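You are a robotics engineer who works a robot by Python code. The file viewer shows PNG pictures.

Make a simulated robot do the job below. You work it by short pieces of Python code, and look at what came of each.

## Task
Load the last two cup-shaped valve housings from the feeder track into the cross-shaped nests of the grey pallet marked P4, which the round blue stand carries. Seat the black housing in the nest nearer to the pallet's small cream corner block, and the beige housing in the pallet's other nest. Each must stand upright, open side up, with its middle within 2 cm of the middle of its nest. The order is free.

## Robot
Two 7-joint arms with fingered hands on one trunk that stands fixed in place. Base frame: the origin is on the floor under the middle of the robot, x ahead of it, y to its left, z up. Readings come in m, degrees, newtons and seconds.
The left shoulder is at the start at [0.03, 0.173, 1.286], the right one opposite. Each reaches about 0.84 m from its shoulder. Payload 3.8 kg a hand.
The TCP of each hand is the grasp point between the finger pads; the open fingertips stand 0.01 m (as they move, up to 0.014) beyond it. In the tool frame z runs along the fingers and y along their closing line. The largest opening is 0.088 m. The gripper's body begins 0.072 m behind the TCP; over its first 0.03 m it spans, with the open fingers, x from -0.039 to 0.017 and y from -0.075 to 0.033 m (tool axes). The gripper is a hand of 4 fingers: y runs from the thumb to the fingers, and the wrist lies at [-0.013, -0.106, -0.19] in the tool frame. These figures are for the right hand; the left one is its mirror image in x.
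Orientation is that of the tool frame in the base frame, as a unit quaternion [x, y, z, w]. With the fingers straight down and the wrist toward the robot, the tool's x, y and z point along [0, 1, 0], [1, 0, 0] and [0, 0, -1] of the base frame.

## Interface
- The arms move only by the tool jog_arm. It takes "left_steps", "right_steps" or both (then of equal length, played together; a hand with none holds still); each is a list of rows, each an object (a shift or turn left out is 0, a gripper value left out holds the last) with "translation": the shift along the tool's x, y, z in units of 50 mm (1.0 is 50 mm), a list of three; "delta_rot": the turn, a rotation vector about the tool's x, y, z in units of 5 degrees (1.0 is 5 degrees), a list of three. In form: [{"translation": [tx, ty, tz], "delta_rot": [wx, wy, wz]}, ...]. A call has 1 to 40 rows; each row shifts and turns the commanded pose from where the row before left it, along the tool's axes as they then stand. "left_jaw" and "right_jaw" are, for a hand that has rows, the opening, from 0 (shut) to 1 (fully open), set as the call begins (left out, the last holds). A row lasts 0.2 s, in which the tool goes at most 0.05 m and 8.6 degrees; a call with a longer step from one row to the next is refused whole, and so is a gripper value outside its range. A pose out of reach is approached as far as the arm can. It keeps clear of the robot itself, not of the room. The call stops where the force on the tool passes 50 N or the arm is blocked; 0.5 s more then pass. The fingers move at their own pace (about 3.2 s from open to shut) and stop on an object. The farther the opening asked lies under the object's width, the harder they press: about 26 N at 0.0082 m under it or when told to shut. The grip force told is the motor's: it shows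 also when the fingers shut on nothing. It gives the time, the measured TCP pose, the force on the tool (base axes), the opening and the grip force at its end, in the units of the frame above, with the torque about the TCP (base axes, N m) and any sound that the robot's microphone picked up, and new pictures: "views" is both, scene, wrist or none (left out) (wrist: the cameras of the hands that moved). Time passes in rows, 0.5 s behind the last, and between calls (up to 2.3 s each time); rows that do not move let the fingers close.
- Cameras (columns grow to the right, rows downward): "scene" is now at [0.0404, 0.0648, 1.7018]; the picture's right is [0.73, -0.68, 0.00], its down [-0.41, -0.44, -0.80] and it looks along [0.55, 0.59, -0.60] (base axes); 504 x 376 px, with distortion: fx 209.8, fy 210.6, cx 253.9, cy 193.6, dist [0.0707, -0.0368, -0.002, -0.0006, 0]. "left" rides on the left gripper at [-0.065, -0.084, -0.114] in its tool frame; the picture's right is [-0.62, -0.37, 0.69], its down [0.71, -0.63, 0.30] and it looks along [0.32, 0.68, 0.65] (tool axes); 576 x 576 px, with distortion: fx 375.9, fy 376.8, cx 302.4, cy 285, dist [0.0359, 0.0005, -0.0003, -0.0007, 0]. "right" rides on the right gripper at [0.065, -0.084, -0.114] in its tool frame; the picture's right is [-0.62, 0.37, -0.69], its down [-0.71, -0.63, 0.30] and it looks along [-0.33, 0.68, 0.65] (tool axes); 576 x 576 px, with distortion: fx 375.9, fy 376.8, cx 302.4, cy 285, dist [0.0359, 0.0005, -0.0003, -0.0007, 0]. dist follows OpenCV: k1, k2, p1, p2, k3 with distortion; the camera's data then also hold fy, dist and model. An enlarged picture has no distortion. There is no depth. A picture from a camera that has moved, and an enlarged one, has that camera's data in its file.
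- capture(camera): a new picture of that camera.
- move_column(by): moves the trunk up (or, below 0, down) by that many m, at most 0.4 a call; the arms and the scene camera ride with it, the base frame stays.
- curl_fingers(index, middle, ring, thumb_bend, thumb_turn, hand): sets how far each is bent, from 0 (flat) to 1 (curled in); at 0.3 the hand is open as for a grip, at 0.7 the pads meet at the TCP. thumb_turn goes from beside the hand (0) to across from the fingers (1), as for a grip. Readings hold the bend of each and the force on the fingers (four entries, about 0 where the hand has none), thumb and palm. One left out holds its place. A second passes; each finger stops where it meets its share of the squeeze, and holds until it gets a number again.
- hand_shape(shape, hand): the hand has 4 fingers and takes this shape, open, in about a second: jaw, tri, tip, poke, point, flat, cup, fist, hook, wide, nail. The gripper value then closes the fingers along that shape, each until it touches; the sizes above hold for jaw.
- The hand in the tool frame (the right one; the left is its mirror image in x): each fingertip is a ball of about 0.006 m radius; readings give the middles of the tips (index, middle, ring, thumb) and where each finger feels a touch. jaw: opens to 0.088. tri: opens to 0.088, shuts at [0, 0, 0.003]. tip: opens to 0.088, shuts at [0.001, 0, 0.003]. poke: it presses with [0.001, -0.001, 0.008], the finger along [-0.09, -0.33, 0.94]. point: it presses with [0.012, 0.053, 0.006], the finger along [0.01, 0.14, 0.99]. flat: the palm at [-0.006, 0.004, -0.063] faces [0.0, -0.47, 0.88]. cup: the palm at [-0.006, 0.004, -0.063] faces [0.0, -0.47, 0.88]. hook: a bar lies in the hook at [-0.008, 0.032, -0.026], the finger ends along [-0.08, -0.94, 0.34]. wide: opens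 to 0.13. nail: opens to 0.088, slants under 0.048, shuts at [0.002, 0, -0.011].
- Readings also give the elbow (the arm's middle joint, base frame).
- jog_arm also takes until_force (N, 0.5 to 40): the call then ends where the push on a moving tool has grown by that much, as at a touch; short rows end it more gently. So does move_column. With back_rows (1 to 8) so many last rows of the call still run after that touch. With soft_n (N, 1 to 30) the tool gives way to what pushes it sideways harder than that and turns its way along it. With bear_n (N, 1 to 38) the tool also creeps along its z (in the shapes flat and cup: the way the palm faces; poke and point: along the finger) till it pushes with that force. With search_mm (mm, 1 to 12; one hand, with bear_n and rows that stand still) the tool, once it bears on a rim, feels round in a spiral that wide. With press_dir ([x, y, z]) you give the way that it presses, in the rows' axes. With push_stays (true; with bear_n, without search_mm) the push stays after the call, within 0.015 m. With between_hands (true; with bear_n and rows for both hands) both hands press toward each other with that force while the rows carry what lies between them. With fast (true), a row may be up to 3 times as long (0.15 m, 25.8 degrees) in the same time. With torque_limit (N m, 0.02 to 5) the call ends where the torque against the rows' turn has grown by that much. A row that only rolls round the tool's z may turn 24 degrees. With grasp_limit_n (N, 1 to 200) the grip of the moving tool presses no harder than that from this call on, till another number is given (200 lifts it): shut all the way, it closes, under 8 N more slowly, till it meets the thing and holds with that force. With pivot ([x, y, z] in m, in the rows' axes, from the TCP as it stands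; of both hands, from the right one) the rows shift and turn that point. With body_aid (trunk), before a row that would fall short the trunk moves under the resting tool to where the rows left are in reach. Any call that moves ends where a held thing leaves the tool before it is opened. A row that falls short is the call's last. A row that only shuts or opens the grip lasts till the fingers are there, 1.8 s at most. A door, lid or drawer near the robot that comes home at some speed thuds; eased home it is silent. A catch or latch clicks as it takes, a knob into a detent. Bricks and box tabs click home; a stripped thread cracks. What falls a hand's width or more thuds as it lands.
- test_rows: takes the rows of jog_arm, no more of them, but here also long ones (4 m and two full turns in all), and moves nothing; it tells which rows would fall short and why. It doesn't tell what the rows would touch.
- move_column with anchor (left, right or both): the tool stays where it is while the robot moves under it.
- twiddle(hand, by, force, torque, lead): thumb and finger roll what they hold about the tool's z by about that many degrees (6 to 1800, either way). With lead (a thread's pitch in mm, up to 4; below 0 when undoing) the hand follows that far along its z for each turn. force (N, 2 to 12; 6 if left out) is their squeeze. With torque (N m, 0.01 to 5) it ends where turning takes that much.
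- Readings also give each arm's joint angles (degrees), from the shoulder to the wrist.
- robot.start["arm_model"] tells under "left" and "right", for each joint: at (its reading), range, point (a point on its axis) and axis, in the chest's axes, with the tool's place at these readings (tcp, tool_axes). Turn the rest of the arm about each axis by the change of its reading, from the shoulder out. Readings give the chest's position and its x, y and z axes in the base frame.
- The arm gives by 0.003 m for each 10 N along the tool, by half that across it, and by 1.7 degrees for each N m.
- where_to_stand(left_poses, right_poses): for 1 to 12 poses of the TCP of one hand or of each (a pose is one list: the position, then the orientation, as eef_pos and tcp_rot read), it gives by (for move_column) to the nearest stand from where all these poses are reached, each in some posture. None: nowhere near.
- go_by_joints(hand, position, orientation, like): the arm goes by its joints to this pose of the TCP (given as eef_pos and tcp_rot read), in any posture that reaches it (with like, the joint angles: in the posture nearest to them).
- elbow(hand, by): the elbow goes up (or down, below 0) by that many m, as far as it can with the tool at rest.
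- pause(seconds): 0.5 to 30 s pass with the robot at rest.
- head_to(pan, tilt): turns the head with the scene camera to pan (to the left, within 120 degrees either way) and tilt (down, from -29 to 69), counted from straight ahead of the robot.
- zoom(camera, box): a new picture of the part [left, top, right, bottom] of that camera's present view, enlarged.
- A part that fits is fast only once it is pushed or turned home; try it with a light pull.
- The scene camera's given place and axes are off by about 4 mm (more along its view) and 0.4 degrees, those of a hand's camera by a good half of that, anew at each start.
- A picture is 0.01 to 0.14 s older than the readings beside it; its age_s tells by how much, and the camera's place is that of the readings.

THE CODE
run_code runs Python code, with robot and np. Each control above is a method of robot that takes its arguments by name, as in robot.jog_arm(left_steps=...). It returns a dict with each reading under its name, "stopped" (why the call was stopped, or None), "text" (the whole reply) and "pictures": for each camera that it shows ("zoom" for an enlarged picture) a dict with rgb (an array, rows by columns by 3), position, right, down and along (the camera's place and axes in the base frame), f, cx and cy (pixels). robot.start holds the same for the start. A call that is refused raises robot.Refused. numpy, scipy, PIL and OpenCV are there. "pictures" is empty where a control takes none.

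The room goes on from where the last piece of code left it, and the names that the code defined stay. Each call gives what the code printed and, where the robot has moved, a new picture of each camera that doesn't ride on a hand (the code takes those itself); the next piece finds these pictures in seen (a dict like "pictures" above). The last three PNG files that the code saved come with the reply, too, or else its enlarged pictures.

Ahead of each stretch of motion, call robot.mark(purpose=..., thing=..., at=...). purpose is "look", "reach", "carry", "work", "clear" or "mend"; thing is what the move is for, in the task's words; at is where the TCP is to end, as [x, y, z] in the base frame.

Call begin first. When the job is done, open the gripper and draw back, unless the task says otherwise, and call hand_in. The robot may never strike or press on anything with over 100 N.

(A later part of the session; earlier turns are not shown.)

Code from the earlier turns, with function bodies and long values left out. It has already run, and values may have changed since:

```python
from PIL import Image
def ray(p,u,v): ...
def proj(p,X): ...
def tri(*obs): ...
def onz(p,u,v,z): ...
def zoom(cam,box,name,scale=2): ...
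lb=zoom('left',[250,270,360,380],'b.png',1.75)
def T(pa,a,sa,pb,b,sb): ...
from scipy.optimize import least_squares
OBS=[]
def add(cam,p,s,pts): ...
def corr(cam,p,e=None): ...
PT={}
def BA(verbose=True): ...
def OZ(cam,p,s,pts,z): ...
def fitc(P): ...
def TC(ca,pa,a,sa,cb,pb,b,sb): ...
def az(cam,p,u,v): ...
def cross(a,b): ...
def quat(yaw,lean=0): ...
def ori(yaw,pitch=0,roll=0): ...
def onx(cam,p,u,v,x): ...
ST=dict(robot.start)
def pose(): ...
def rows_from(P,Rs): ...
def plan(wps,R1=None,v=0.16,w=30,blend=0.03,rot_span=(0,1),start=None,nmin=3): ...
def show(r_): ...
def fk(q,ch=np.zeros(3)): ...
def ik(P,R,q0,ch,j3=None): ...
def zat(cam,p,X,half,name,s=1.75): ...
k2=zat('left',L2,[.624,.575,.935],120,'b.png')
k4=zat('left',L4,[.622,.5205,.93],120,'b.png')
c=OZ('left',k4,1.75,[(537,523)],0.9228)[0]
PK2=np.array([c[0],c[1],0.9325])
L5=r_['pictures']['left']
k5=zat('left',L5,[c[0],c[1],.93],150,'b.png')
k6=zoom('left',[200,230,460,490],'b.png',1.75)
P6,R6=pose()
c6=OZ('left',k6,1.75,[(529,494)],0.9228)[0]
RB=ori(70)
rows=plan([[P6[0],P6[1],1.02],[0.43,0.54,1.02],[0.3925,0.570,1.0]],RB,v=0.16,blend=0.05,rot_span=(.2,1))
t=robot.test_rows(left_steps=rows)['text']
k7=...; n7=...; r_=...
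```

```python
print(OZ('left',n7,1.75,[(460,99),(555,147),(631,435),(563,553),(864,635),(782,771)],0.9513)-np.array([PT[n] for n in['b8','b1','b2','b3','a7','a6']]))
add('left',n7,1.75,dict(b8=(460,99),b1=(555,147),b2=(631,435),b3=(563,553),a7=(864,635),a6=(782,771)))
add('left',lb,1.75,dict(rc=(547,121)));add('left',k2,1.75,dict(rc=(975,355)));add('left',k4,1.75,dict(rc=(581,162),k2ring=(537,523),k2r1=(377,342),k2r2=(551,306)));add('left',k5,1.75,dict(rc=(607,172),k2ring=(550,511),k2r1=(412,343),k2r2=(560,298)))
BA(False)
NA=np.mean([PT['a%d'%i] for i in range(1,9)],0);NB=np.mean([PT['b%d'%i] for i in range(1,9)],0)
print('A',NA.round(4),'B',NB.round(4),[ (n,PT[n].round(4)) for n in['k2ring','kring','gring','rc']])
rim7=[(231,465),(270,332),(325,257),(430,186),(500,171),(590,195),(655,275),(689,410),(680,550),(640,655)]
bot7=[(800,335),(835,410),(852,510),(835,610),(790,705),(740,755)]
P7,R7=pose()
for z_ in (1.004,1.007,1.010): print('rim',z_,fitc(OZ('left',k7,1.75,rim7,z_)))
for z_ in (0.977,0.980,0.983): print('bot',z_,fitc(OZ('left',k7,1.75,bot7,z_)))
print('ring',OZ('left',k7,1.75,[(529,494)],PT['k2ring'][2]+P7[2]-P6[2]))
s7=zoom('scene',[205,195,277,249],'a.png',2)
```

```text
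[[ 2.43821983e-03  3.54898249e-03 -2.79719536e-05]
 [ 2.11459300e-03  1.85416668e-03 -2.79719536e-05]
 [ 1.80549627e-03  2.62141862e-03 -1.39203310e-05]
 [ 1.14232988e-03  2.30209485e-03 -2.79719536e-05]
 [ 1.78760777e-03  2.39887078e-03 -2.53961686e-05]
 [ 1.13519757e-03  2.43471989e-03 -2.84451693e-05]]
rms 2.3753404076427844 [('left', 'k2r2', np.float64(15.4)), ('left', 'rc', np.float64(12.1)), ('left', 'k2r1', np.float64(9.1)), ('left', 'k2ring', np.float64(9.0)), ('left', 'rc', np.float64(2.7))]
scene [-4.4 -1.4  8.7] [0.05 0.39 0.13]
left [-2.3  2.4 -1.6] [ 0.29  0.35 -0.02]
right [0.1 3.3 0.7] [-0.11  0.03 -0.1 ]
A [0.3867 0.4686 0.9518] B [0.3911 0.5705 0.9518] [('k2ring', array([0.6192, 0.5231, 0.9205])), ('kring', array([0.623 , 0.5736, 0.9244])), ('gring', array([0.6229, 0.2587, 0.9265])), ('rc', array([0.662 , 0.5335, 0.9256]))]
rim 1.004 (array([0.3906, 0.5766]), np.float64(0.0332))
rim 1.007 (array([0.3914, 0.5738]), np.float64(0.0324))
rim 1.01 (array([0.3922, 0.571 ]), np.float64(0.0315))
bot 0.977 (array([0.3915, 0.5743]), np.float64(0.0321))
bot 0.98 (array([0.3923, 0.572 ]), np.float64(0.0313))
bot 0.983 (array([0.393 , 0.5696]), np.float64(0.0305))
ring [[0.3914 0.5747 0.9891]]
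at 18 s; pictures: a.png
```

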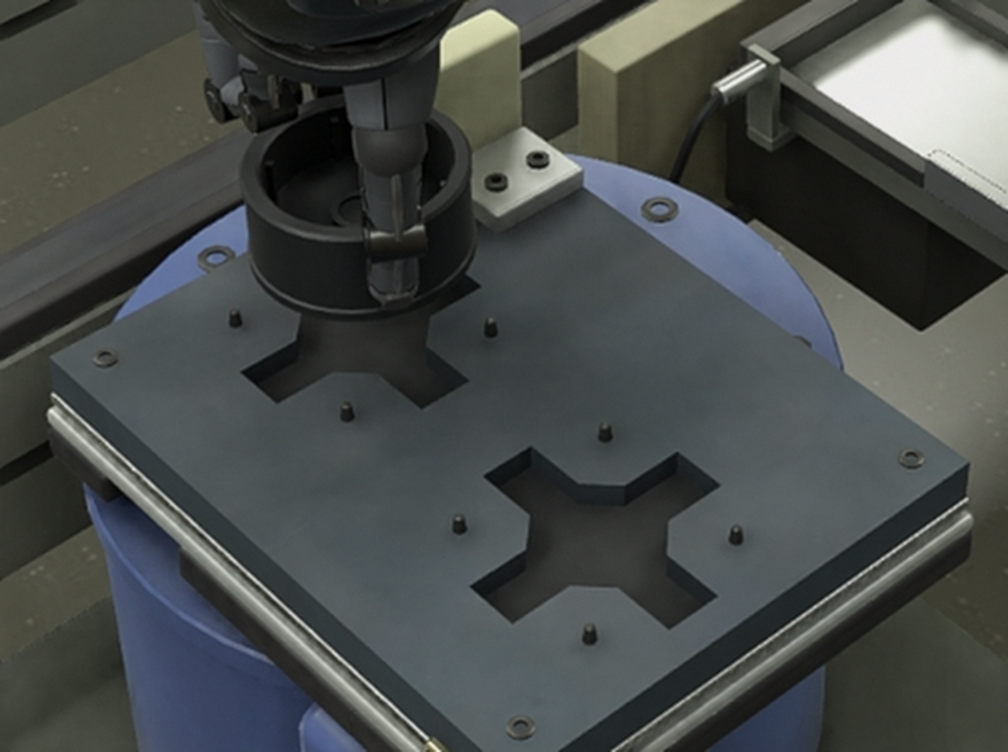

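```python
OBS[:]=[o for o in OBS if not(o[4] in('rc','k2ring','k2r1','k2r2') or o[1] is n7)]
BA(False)
NA=np.mean([PT['a%d'%i] for i in range(1,9)],0);NB=np.mean([PT['b%d'%i] for i in range(1,9)],0)
def nestfit(cam,p,s,pts):
    q=corr(cam,p);X=np.array([PT[n] for n in pts]);U=(np.array(list(pts.values()))+.5)/s-.5
    o=least_squares(lambda t:(proj(q,X+t)-U).ravel(),np.zeros(3),x_scale=1e-3,loss='soft_l1');return o.x,np.abs(o.fun).mean().round(2)
def circfit(cam,p,s,pts,rad,z0):
    o=least_squares(lambda x:np.array([np.linalg.norm((lambda o_,d:o_+d*(x[2]-o_[2])/d[2])(*ray(corr(cam,p),(u+.5)/s-.5,(v+.5)/s-.5))[:2]-x[:2])-rad for u,v in pts])*1000,np.r_[fitc(OZ(cam,p,s,pts,z0))[0],z0],x_scale=1e-3)
    return o.x.round(4),np.abs(o.fun).mean().round(2)
t,e=nestfit('left',n7,1.75,dict(b8=(460,99),b1=(555,147),b2=(631,435),b3=(563,553),a7=(864,635),a6=(782,771)))
print('B left',(NB+t).round(4),e,'cup',circfit('left',k7,1.75,rim7,.0311,1.008),circfit('left',k7,1.75,bot7,.0313,.98))
t,e=nestfit('scene',s7,2,dict(b1=(482,284),b2=(469,380),b3=(423,408),b4=(277,404),b5=(240,372),a1=(721,485),a2=(718,596),a3=(670,629),a4=(513,623),a5=(470,587),a6=(484,477),a7=(531,446),a8=(678,452),cR=(969,463),cL=(50,357)))
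print('B scene',(NB+t).round(4),e)
zt=(NB+t)[2]
for dz in(.026,.029,.032): print(dz,fitc(OZ('scene',s7,2,[(251,270),(275,300),(315,317),(360,321),(440,304),(470,272)],zt+dz)),fitc(OZ('scene',s7,2,[(240,170),(262,203),(310,223),(350,227),(440,205),(471,165),(455,125),(260,130)],zt+dz+.0277)))
```

```text
rms 0.41865130835768954 [('scene', 'cN', np.float64(1.3)), ('scene', 'screwR', np.float64(1.1)), ('scene', 'b2', np.float64(1.0)), ('scene', 'b6', np.float64(1.0)), ('scene', 'railN', np.float64(0.8))]
scene [-0.8  0.3  8.1] [ 0.16  0.21 -0.19]
left [-0.4 -0.6 -0.8] [ 0.06  0.06 -0.27]
right [1.1 2.  2.2] [-0.09  0.14 -0.09]
B left [0.394  0.5706 0.9531] 1.26 cup (array([0.3953, 0.5701, 1.011 ]), np.float64(0.31)) (array([0.3949, 0.5726, 0.9793]), np.float64(0.11))
B scene [0.391  0.5682 0.9531] 0.38
0.026 (array([0.3966, 0.5719]), np.float64(0.0321)) (array([0.3982, 0.5751]), np.float64(0.03))
0.029 (array([0.3946, 0.5691]), np.float64(0.032)) (array([0.3961, 0.5722]), np.float64(0.0299))
0.032 (array([0.3927, 0.5662]), np.float64(0.0318)) (array([0.394 , 0.5692]), np.float64(0.0297))
at 18 s; pictures: none, as the robot has not moved
```

```python
tg=P7+[-0.0018,-0.0012,0];tg[2]=0.968
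robot.mark(purpose='carry',thing='black valve housing',at=[tg[0],tg[1],0.971])
r_=show(robot.jog_arm(left_steps=plan([[tg[0],tg[1],0.988],tg],v=0.03,blend=0.004),until_force=3,views='wrist'))
k8=zoom('left',[200,230,460,490],'b.png',1.75)
s8=zoom('scene',[205,195,277,249],'a.png',2)
```

```text
stopped None
t 19.9
left_eef_pos [0.3913, 0.5682, 0.9713]
left_tcp_rot [0.173, 0.985, -0.001, 0.0]
left_contact_force [-0.7, 0.3, 2.1]
left_moment [-0.04, 0.05, 0.0]
left_opening 0.0555
left_grip_force 12.1
left_finger forces [5.3, 5.3, 0.0, 0.1, 9.9, 0.1]
left_fingertips [[-0.0067, 0.033, 0.0039], [0.0076, 0.0308, 0.0036], [0.0209, -0.0044, -0.0547], [0.0003, -0.0355, 0.0032]]
left_joint angles [52.2, 20.3, 15.0, 104.0, -83.8, 33.8, 93.1]
left_elbow [0.1259, 0.3756, 1.339]
chest position [-0.0002, 0.0005, 1.1055]
right_eef_pos [0.4226, 0.0775, 0.9969]
right_contact_force [0.0, -0.1, -0.6]
* left_touch [[-0.0057, 0.0281, 0.0039], [0.0058, 0.028, 0.0027], None, [-0.0008, -0.0313, 0.0028]]
* left joints allow a turn about the tool's z of [20.0, -120.0]
at 20 s; pictures: scene, b.png, a.png
```

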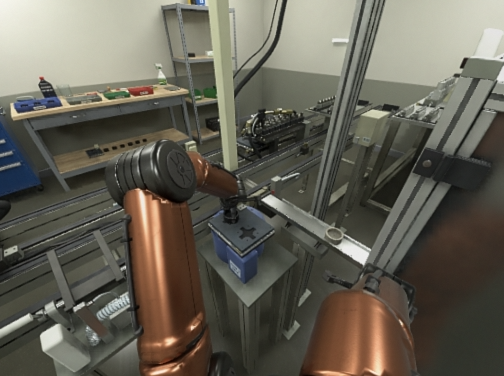

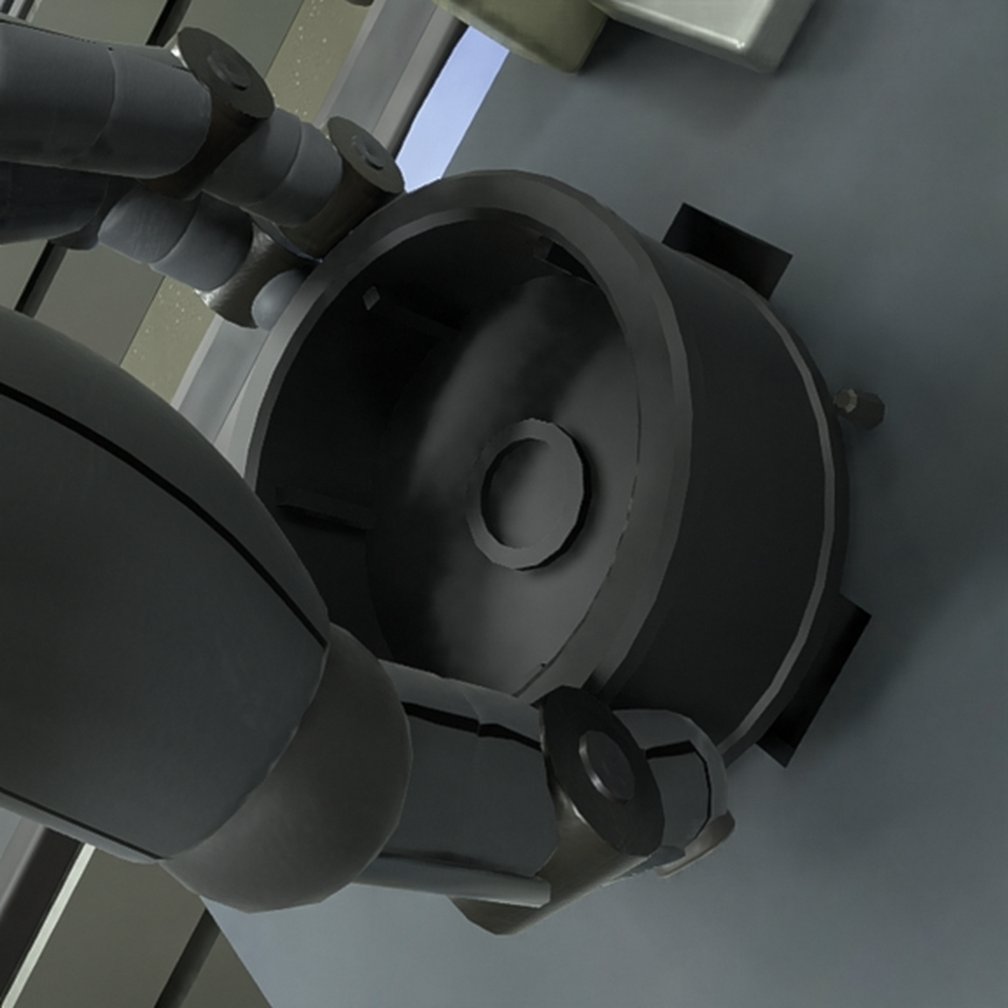

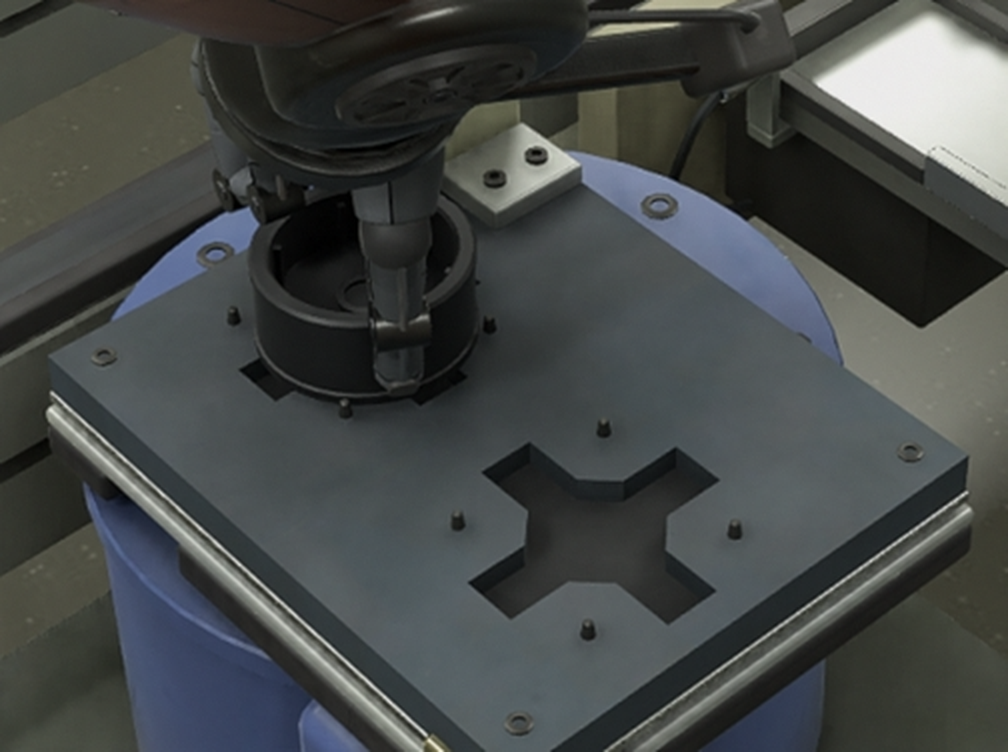

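```python
S8=robot.capture(camera='scene')['pictures']['scene']
g8=zat('scene',S8,[.627,.259,.93],24,'a.png',2)
print(proj(corr('scene',g8),PT['gring'])*2)
P8,R8=pose()
for yg,ya in((-65,-30),(-65,0),(-65,30),(0,0),(0,30)):
    PG=np.array([.627,.259,.932])
    rows=plan([P8+[0,0,.06],PG+[0,0,.09],PG],ori(yg),v=.25,w=70,rot_span=(.1,.85))+plan([PG+[0,0,.08],[.389,.468,1.01],[.389,.468,.971]],ori(ya),v=.25,w=70,rot_span=(.15,.9),start=(PG,ori(yg)))
    print(yg,ya,len(rows),robot.test_rows(left_steps=rows)['text'].split('\n')[0])
CH=np.array([0,0.0006,1.106]);q=np.array(ST['left_joint angles'])
for u in np.linspace(0,1,6):
    q,e=ik(np.array([.39,.57,1.03])*(1-u)+u*np.array([.627,.259,.98]),ori(70-135*u),q,CH,18);print(q.round(0),round(e,1),fk(q,CH)[2][[3,5]].round(2).tolist())
for u in np.linspace(0,1,6):
    q,e=ik(np.array([.389,.468,1.0])*u+(1-u)*np.array([.627,.259,.98]),ori(-65+65*u),q,CH,18);print(q.round(0),round(e,1),fk(q,CH)[2][[3,5]].round(2).tolist())
```

```text
[[521.88540725 406.9353233 ]]
-65 -30 26 every row is in reach
-65 0 26 every row is in reach
-65 30 27 every row is in reach
0 0 24 every row is in reach
0 30 24 every row is in reach
[ 53.  14.  18. 101. -71.  37.  80.] 0.0 [[0.11, 0.36, 1.36], [0.34, 0.47, 1.22]]
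[ 50.  15.  18. 105. -67.  24.  58.] 0.0 [[0.11, 0.35, 1.36], [0.35, 0.44, 1.21]]
[ 45.  19.  18. 103. -38.  16.  11.] 0.0 [[0.13, 0.36, 1.35], [0.38, 0.43, 1.2]]
[ 40.  26.  18.  94.  -4.  24. -41.] 0.0 [[0.17, 0.36, 1.33], [0.43, 0.42, 1.19]]
[ 32.  38.  18.  77.   4.  41. -66.] 0.0 [[0.23, 0.36, 1.29], [0.5, 0.4, 1.18]]
[ 22.  57.  18.  47.   2.  67. -82.] 0.0 [[0.3, 0.32, 1.21], [0.59, 0.36, 1.17]]
[ 22.  57.  18.  47.   2.  67. -82.] 0.0 [[0.3, 0.32, 1.21], [0.59, 0.36, 1.17]]
[ 31.  42.  18.  72.   6.  50. -78.] 0.0 [[0.24, 0.35, 1.27], [0.52, 0.39, 1.17]]
[ 38.  32.  18.  87.  10.  39. -75.] 0.0 [[0.19, 0.37, 1.31], [0.46, 0.42, 1.18]]
[ 46.  23.  18.  98.  15.  31. -74.] 0.0 [[0.15, 0.37, 1.34], [0.39, 0.44, 1.18]]
[ 54.  16.  18. 106.  22.  25. -75.] 0.0 [[0.11, 0.36, 1.36], [0.34, 0.46, 1.19]]
[ 62.  11.  18. 112.  29.  21. -76.] 0.0 [[0.08, 0.35, 1.37], [0.28, 0.48, 1.19]]
at 20 s; pictures: scene, a.png
```

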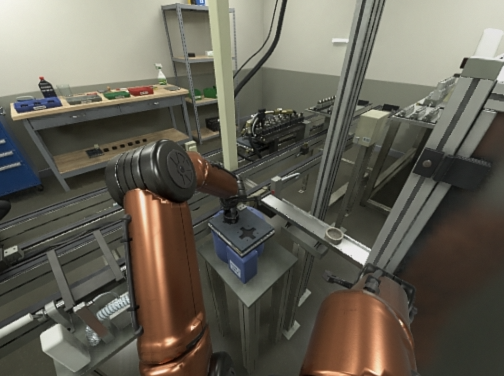

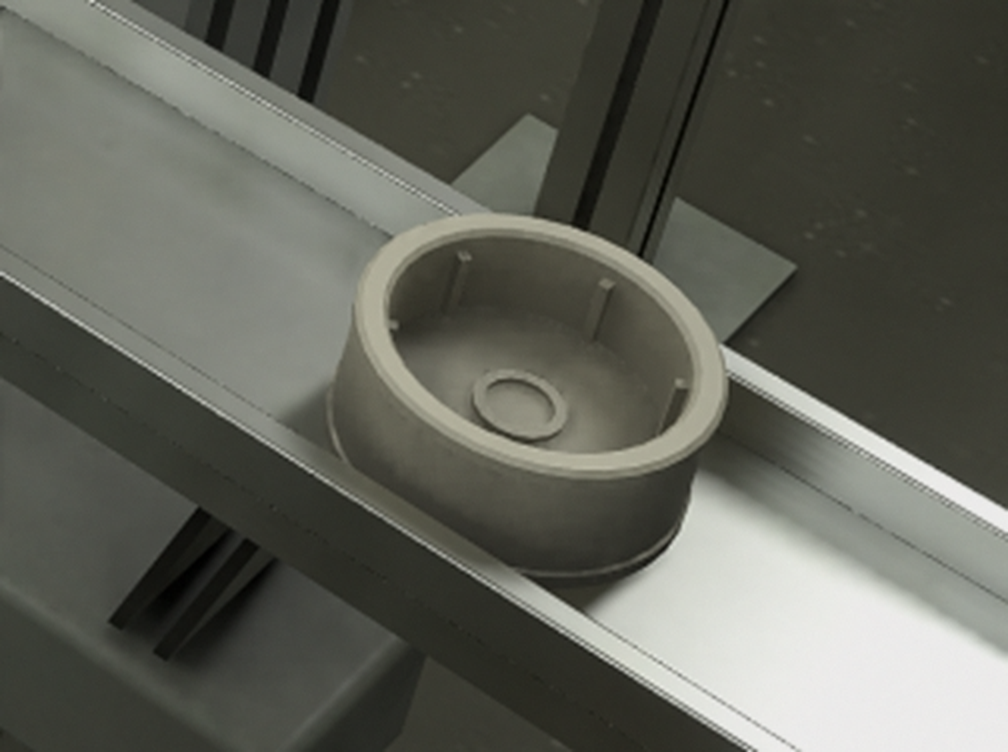

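```python
robot.mark(purpose='clear',thing='black valve housing',at=(P8+[0,0,.06]).tolist())
r_=robot.jog_arm(left_steps=[{}],left_jaw=0.9);ST.update(r_);print(r_['left_opening'],r_['left_finger forces'],r_['left_eef_pos'],r_['left_fingertips'])
assert r_['left_opening']>0.075
P8,R8=pose();RG_=ori(-65)
rows=plan([P8+[0,0,.075],[.60,.295,1.02],[.628,.259,.98]],RG_,v=.16,w=40,blend=0.035,rot_span=(.08,.97))
print(len(rows),max(np.linalg.norm(x['delta_rot'])*5 for x in rows))
t=robot.test_rows(left_steps=rows)['text'];print(t)
if t.startswith('every'):
    robot.mark(purpose='reach',thing='beige valve housing',at=[.628,.259,.932])
    r_=show(robot.jog_arm(left_steps=rows,views='wrist'))
    L9=r_['pictures']['left'];Image.fromarray(L9['rgb']).save('a.png')
    k9=zat('left',L9,[.628,.259,.93],120,'b.png')
    s9=zoom('scene',[205,195,277,249],'c.png',2)
```

```text
0.0795 [0.1, 0.1, 0.0, 0.0, 0.1, 0.1] [0.3911, 0.5683, 0.9698] [[-0.0061, 0.0452, 0.0034], [0.0069, 0.0455, 0.0026], [0.0207, -0.0063, -0.0476], [0.0001, -0.0458, 0.0027]]
21 8.0825286054092
every row is in reach
left fingertips at the last pose, as now bent (base frame): [[0.639, 0.215, 0.975], [0.652, 0.221, 0.976], [0.643, 0.273, 1.026], [0.607, 0.301, 0.977]]
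stopped None
t 25.8
left_eef_pos [0.626, 0.2569, 0.9791]
left_tcp_rot [0.977, 0.213, -0.002, 0.0]
left_contact_force [0.2, -0.3, 0.4]
left_moment [0.02, 0.01, 0.02]
left_opening 0.0795
left_grip_force 0.1
left_finger forces [0.1, 0.0, 0.0, 0.0, 0.1, 0.0]
left_fingertips [[-0.0061, 0.0452, 0.0034], [0.0069, 0.0455, 0.0026], [0.0207, -0.0063, -0.0476], [0.0001, -0.0458, 0.0027]]
left_joint angles [35.5, 66.3, 62.0, 47.2, -40.7, 72.2, -65.4]
left_elbow [0.2897, 0.3535, 1.1602]
chest position [0.0005, 0.0007, 1.1061]
right_eef_pos [0.4229, 0.0775, 0.9967]
right_contact_force [-0.4, -0.8, -0.1]
* left joints allow a turn about the tool's z of [10.0, -170.0]
at 26 s; pictures: scene, a.png, b.png, c.png
```

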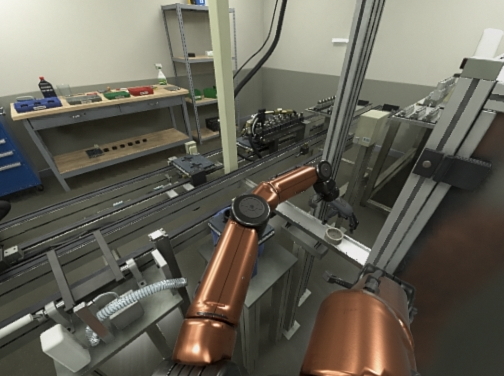

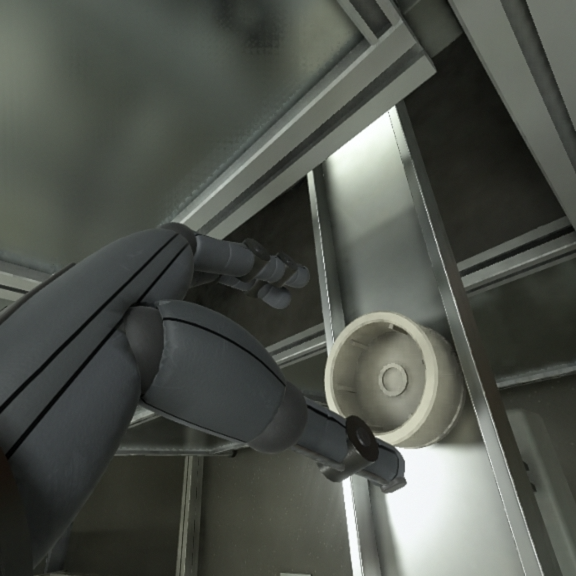

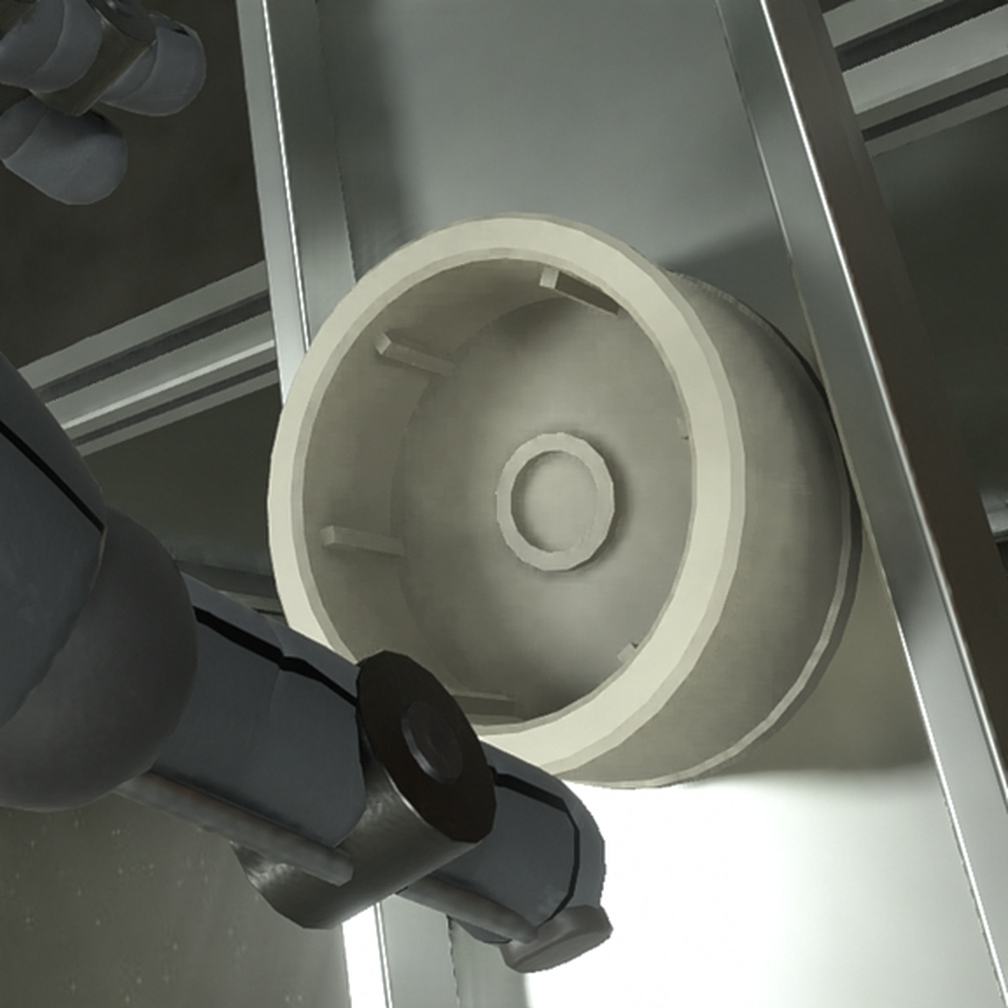

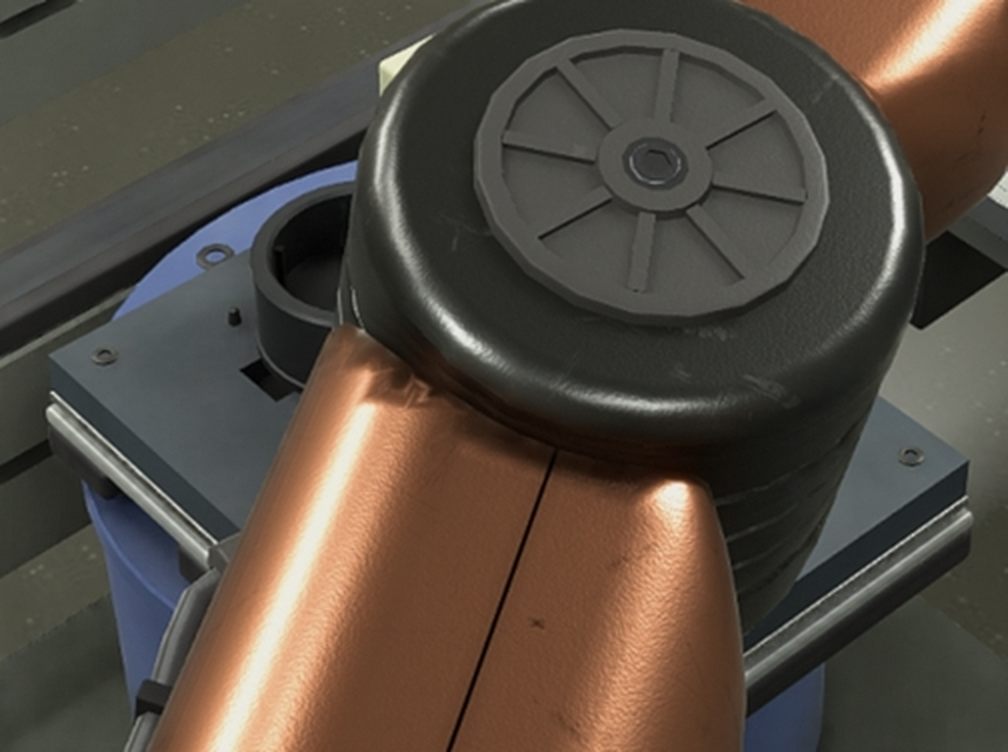

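```python
rim9=[(268,490),(283,405),(355,284),(440,224),(510,212),(600,230),(680,288),(733,400),(745,500),(720,620),(660,708),(560,772),(285,610)]
cg,e=circfit('left',k9,1.75,rim9,.0311,.94);print(cg,e,OZ('left',k9,1.75,[(555,502)],0.9235))
c=OZ('left',k9,1.75,[(555,502)],0.9235)[0]
PG=np.array([(c[0]+cg[0])/2,(c[1]+cg[1])/2,0.932])
assert np.linalg.norm(PG[:2]-[.627,.259])<.006
robot.mark(purpose='reach',thing='beige valve housing',at=PG.tolist())
r_=show(robot.jog_arm(left_steps=plan([PG+[0,0,.025],PG],v=0.08,blend=.008),until_force=5,views='wrist'))
L10=r_['pictures']['left'];Image.fromarray(L10['rgb']).save('a.png')
k10=zoom('left',[200,230,460,490],'b.png',1.75)
```

```text
[0.6243 0.2581 0.9413] 0.12 [[0.6253 0.2577 0.9235]]
stopped None
t 28.2
left_eef_pos [0.6245, 0.2596, 0.9326]
left_tcp_rot [0.977, 0.214, -0.002, 0.002]
left_contact_force [0.3, 0.3, 0.7]
left_moment [-0.01, 0.0, 0.02]
left_opening 0.0795
left_grip_force 0.0
left_finger forces [0.1, 0.0, 0.1, 0.1, 0.0, 0.1]
left_fingertips [[-0.0061, 0.0452, 0.0034], [0.0069, 0.0455, 0.0026], [0.0207, -0.0063, -0.0476], [0.0001, -0.0458, 0.0027]]
left_joint angles [38.0, 70.6, 63.0, 49.2, -44.0, 68.5, -66.5]
left_elbow [0.2938, 0.3636, 1.1357]
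chest position [0.0005, -0.0005, 1.1067]
right_eef_pos [0.423, 0.0775, 0.9967]
right_contact_force [0.0, -0.3, -0.9]
* left joints allow a turn about the tool's z of [10.0, -160.0]
at 28 s; pictures: scene, a.png, b.png
```

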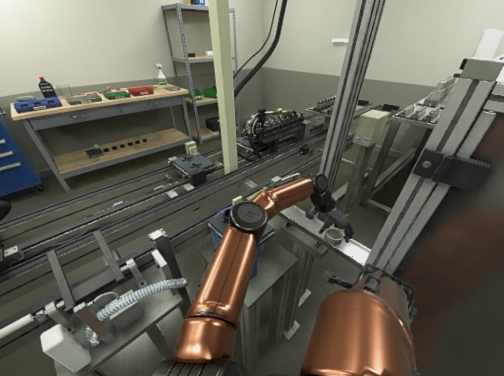

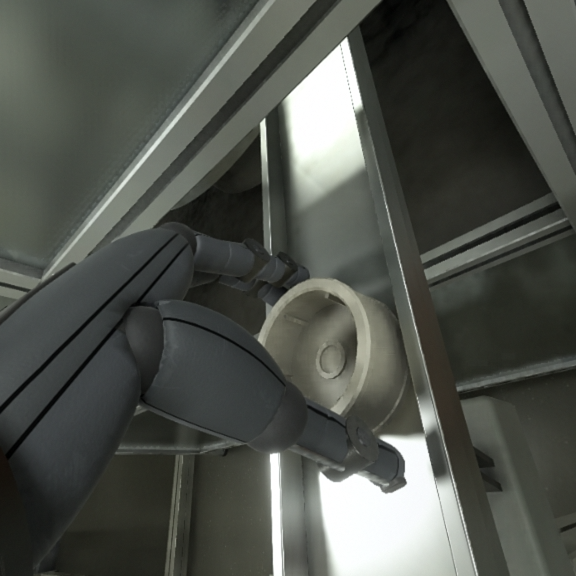

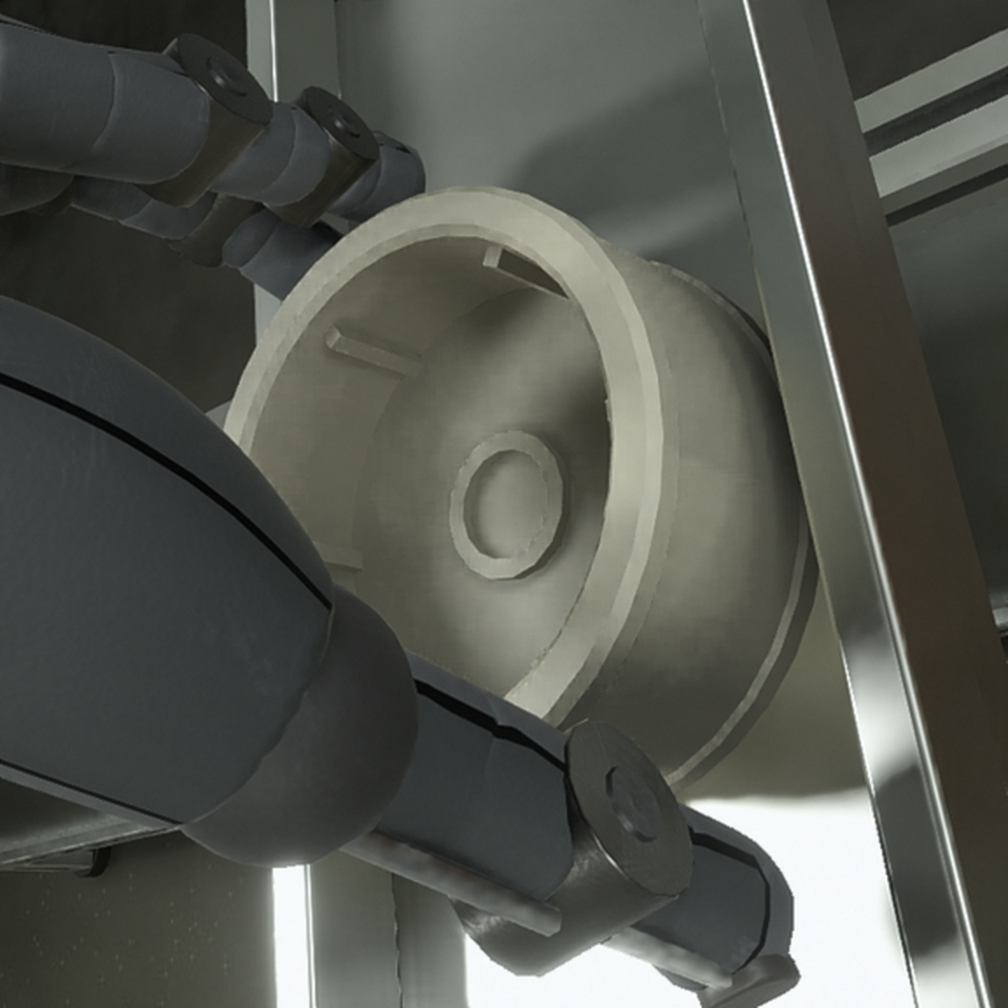

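```python
r_=show(robot.jog_arm(left_steps=[{}],left_jaw=0.0,grasp_limit_n=12))
k11=zoom('left',[200,230,460,490],'b.png',1.75)
P11,R11=pose()
for ya in(-30,-15,0):
    rows=plan([[P11[0],P11[1],1.015],[0.41,0.45,1.01],[0.389,0.468,0.998]],ori(ya),v=0.16,blend=0.045,rot_span=(.15,1))
    print(ya,len(rows),robot.test_rows(left_steps=rows)['text'])
```

```text
stopped None
t 30.4
left_eef_pos [0.6245, 0.2595, 0.9329]
left_tcp_rot [0.977, 0.214, -0.002, 0.001]
left_contact_force [-1.0, -1.0, 0.3]
left_moment [-0.02, 0.03, 0.01]
left_opening 0.056
left_grip_force 11.7
left_finger forces [5.0, 5.9, 0.0, 0.0, 10.5, 0.0]
left_fingertips [[-0.0072, 0.0317, 0.0033], [0.008, 0.0327, 0.0031], [0.0207, -0.0054, -0.0511], [-0.0014, -0.0339, 0.0025]]
left_joint angles [38.0, 70.5, 63.0, 49.2, -43.9, 68.5, -66.5]
left_elbow [0.2938, 0.3636, 1.1357]
chest position [0.0004, -0.0005, 1.1067]
right_eef_pos [0.4229, 0.0775, 0.9967]
right_contact_force [-0.6, -1.0, -0.3]
* left_mean force [-0.09, -0.13, -0.19]
* left_touch [[-0.0064, 0.0296, 0.0043], [0.007, 0.0289, 0.0029], None, [-0.0002, -0.0299, 0.0028]]
* right_mean force [-0.08, 0.14, 0.01]
* left joints allow a turn about the tool's z of [10.0, -160.0]
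-30 14 every row is in reach
left fingertips at the last pose, as now bent (base frame): [[0.413, 0.446, 0.994], [0.421, 0.459, 0.995], [0.394, 0.489, 1.049], [0.359, 0.484, 0.995]]
-15 14 every row is in reach
left fingertips at the last pose, as now bent (base frame): [[0.418, 0.453, 0.993], [0.422, 0.468, 0.994], [0.389, 0.49, 1.049], [0.356, 0.476, 0.994]]
0 15 every row is in reach
left fingertips at the last pose, as now bent (base frame): [[0.421, 0.461, 0.994], [0.421, 0.476, 0.995], [0.383, 0.489, 1.049], [0.355, 0.467, 0.995]]
at 30 s; pictures: scene, b.png
```

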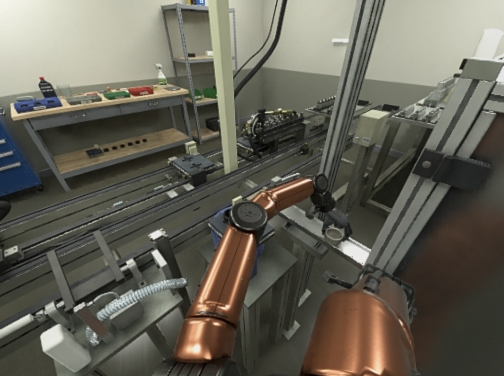

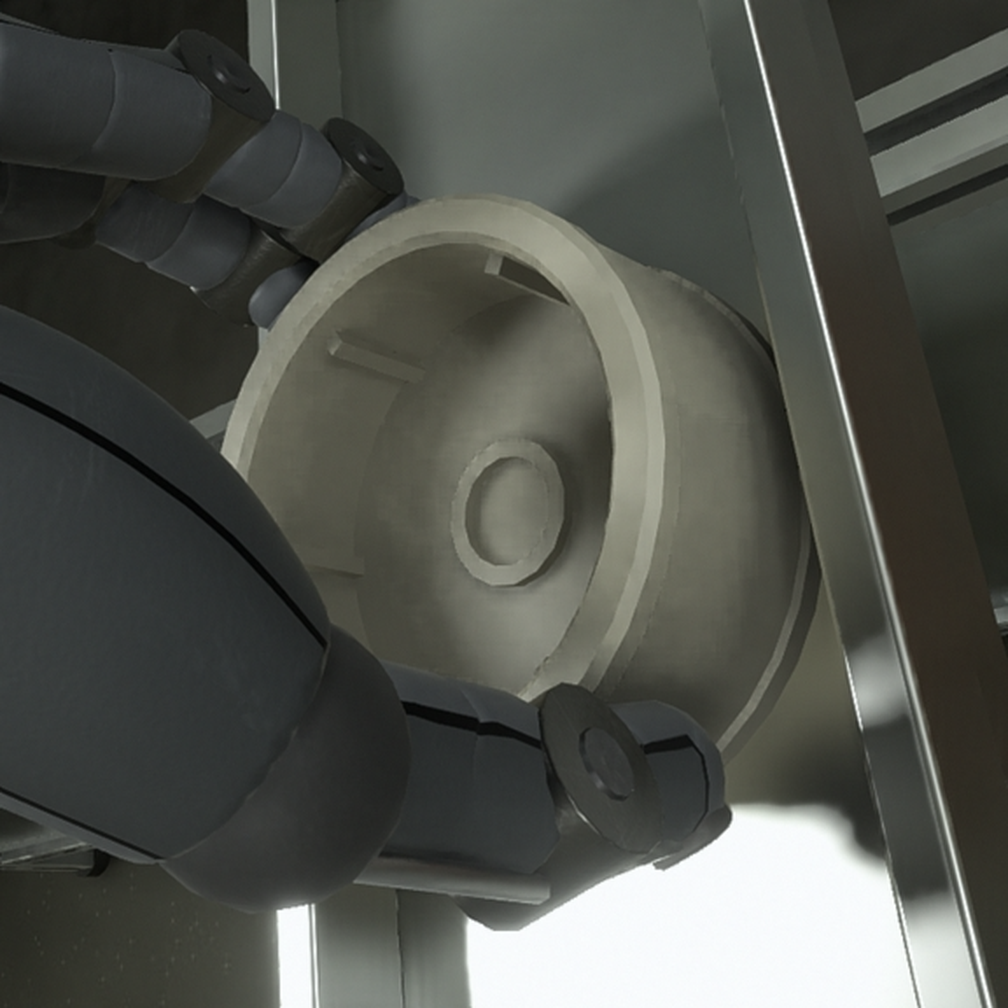

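```python
rows=plan([[P11[0],P11[1],1.015],[0.41,0.45,1.012],[0.389,0.4675,0.998]],ori(-15),v=0.16,blend=0.045,rot_span=(.15,1))
robot.mark(purpose='carry',thing='beige valve housing',at=[0.389,0.4675,0.971])
r_=show(robot.jog_arm(left_steps=rows,views='wrist'))
L12=r_['pictures']['left']
k12=zoom('left',[200,230,460,490],'a.png',1.75)
n12=zoom('left',[276,240,576,540],'b.png',1.75)
s12=zoom('scene',[205,195,277,249],'c.png',2)
P12,R12=pose()
```

```text
stopped None
t 33.6
left_eef_pos [0.3896, 0.47, 0.9973]
left_tcp_rot [0.793, 0.609, 0.002, 0.0]
left_contact_force [-0.6, 0.2, -0.4]
left_moment [0.0, 0.01, -0.02]
left_opening 0.0543
left_grip_force 12.0
left_finger forces [4.8, 5.8, 0.0, 0.0, 10.5, 0.1]
left_fingertips [[-0.0078, 0.0316, 0.0031], [0.0065, 0.0325, 0.0022], [0.0209, -0.004, -0.0548], [-0.0003, -0.0344, 0.003]]
left_joint angles [104.8, 33.1, 77.6, 106.0, -30.8, 33.3, -40.1]
left_elbow [0.0173, 0.4371, 1.2902]
chest position [0.0004, 0.0005, 1.1056]
right_eef_pos [0.4227, 0.0777, 0.9968]
right_contact_force [0.4, 0.0, -1.3]
* left_touch [[-0.0057, 0.028, 0.0028], [0.007, 0.0282, 0.0029], None, [0.0012, -0.0303, 0.0037]]
* left joints allow a turn about the tool's z of [150.0, -30.0]
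at 34 s; pictures: scene, a.png, b.png, c.png
```

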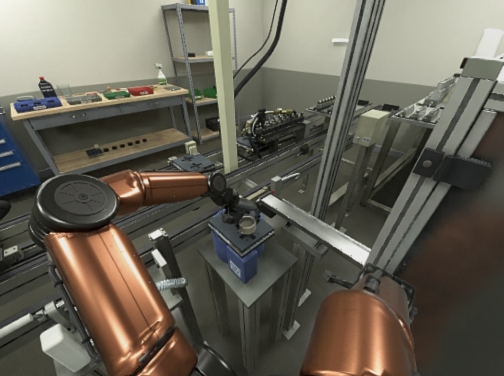

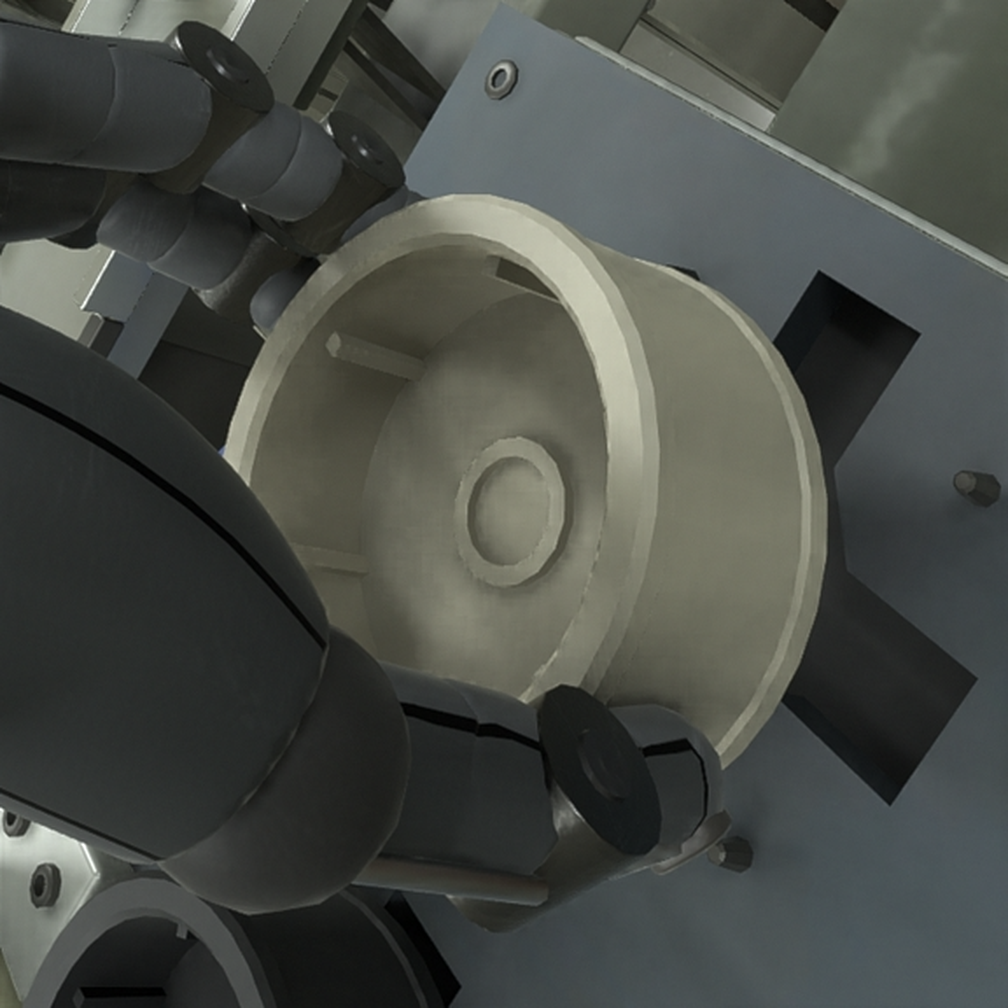

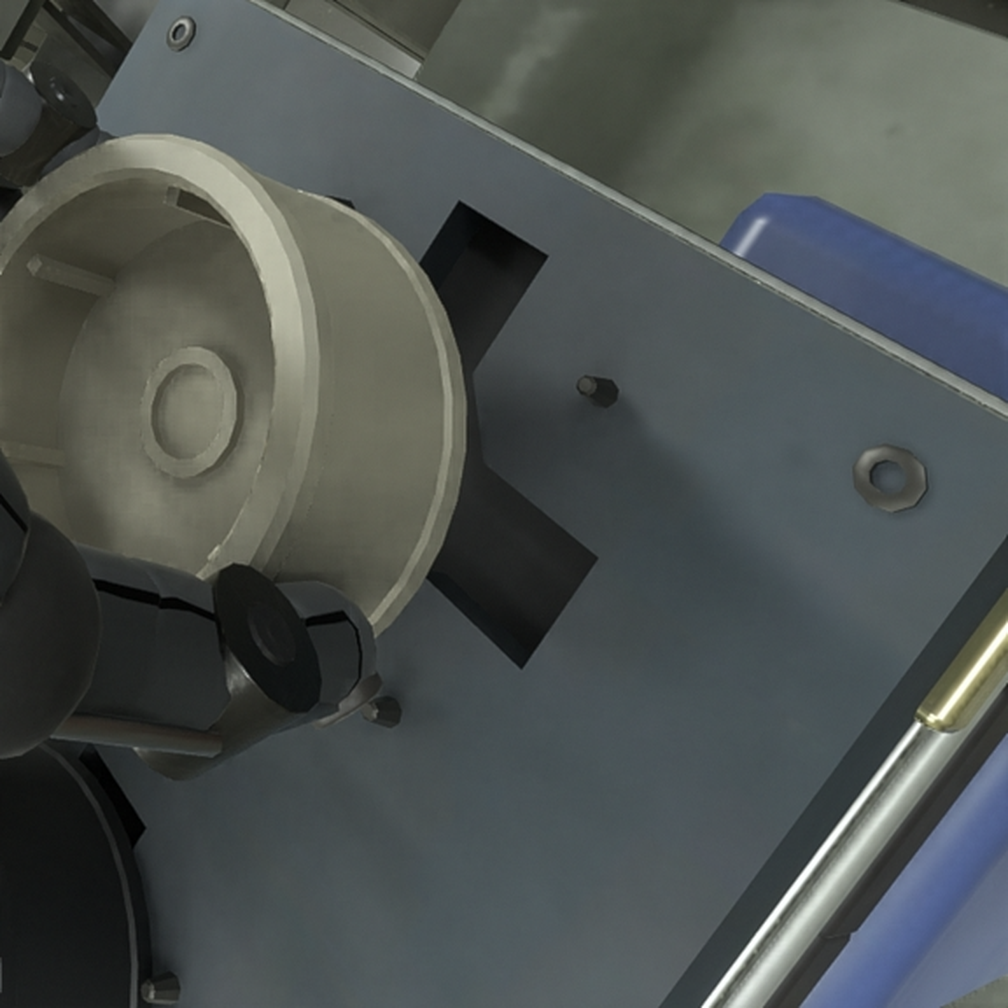

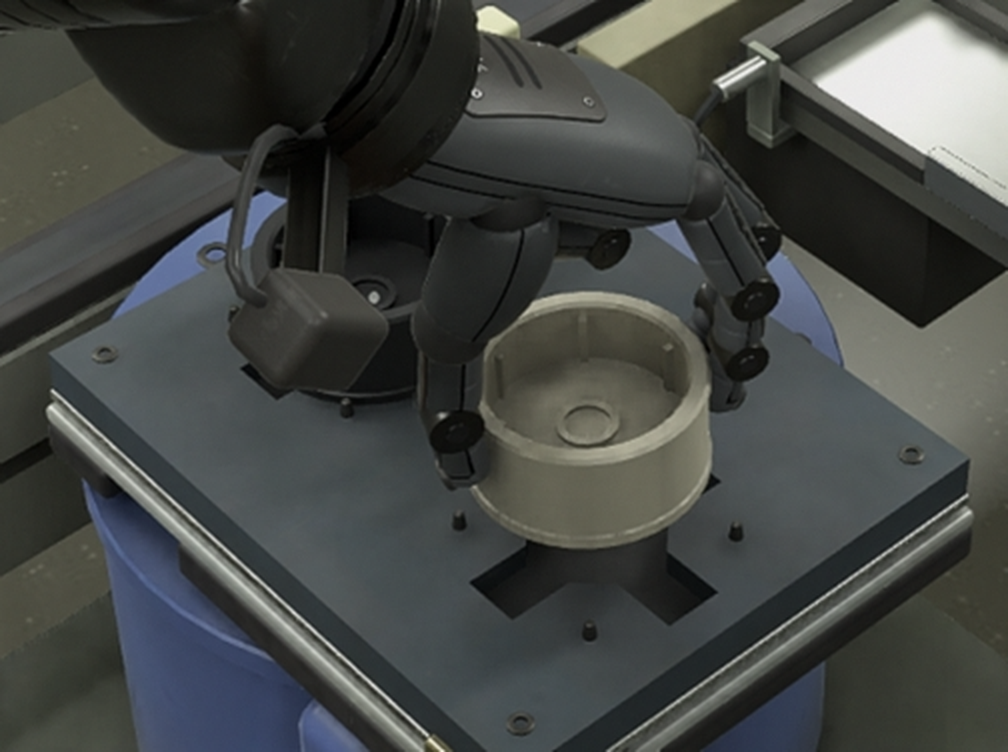

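```python
t,e=nestfit('left',n12,1.75,dict(a2=(459,201),a3=(549,255),a4=(599,558),a5=(523,669),screwR=(180,33),screwN=(890,478),b3=(147,828)))
bot12=[(770,335),(805,400),(827,490),(824,580),(803,660),(765,730),(735,760)]
rim12=[(224,450),(262,345),(325,262),(415,203),(480,194),(575,230),(630,305),(658,410),(656,520),(625,635)]
print('A left',(NA+t).round(4),e,'cup',circfit('left',k12,1.75,rim12,.0311,1.005),circfit('left',k12,1.75,bot12,.0313,.977),OZ('left',k12,1.75,[(510,512)],0.9235+P12[2]-P11[2]))
t,e=nestfit('scene',s12,2,dict(b4=(277,400),b5=(240,368),a1=(721,481),a2=(718,592),a3=(670,625),a4=(513,619),a5=(470,583),cR=(969,460),cL=(50,353)))
print('A scene',(NA+t).round(4),e);zt=(NA+t)[2]
for dz in(.023,.025,.027): print(dz,fitc(OZ('scene',s12,2,[(474,495),(500,526),(540,544),(590,549),(650,536),(695,505),(713,462)],zt+dz)),fitc(OZ('scene',s12,2,[(479,405),(505,440),(545,459),(595,464),(660,447),(700,410),(710,370),(680,318),(600,292),(540,298)],zt+dz+.0277)))
```

```text
A left [0.3897 0.4666 0.9522] 0.97 cup (array([0.3898, 0.4697, 1.0056]), np.float64(0.14)) (array([0.3877, 0.4688, 0.981 ]), np.float64(0.11)) [[0.3909 0.4701 0.9879]]
A scene [0.3876 0.4668 0.9529] 0.41
0.023 (array([0.3885, 0.4712]), np.float64(0.0315)) (array([0.3897, 0.4713]), np.float64(0.0302))
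0.025 (array([0.3873, 0.4697]), np.float64(0.0314)) (array([0.3884, 0.4698]), np.float64(0.03))
0.027 (array([0.386 , 0.4682]), np.float64(0.0313)) (array([0.3871, 0.4682]), np.float64(0.0299))
at 34 s; pictures: none, as the robot has not moved
```

```python
tg=P12+[-0.0003,-0.0014,0];tg[2]=0.968
robot.mark(purpose='carry',thing='beige valve housing',at=[tg[0],tg[1],0.971])
r_=show(robot.jog_arm(left_steps=plan([[tg[0],tg[1],0.987],tg],v=0.03,blend=0.004),until_force=3))
k13=zoom('left',[200,230,460,490],'b.png',1.75)
s13=zoom('scene',[205,195,277,249],'a.png',2)
```

```text
stopped stopped in row 7 (left hand): the force on the tool changed by as much as was asked; the commanded pose now lies on the row's line, as far along as the tool got
t 35.6
left_eef_pos [0.3894, 0.4672, 0.9736]
left_tcp_rot [0.793, 0.609, 0.001, -0.001]
left_contact_force [-0.2, -0.6, -0.4]
left_moment [0.01, -0.03, 0.05]
left_opening 0.0548
left_grip_force 11.9
left_finger forces [5.1, 6.0, 0.0, 0.0, 10.5, 0.0]
left_fingertips [[-0.0069, 0.0319, 0.0036], [0.0082, 0.0331, 0.0022], [0.0209, -0.004, -0.0548], [-0.0003, -0.0344, 0.003]]
left_joint angles [102.4, 34.6, 73.6, 107.3, -32.8, 30.0, -39.8]
left_elbow [0.0217, 0.4473, 1.2837]
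chest position [0.0003, 0.0004, 1.1056]
right_eef_pos [0.4227, 0.0775, 0.9968]
right_contact_force [-0.3, 0.8, 0.1]
* left_touch [[-0.005, 0.0288, 0.0036], [0.0072, 0.0287, 0.0034], None, [0.0005, -0.0295, 0.0028]]
* left joints allow a turn about the tool's z of [150.0, -30.0]
* stopped in row 7 (left hand) the force on the tool changed by as much as was asked; the commanded pose now lies on the row's line, as far along as the tool got
at 36 s; pictures: scene, b.png, a.png
```

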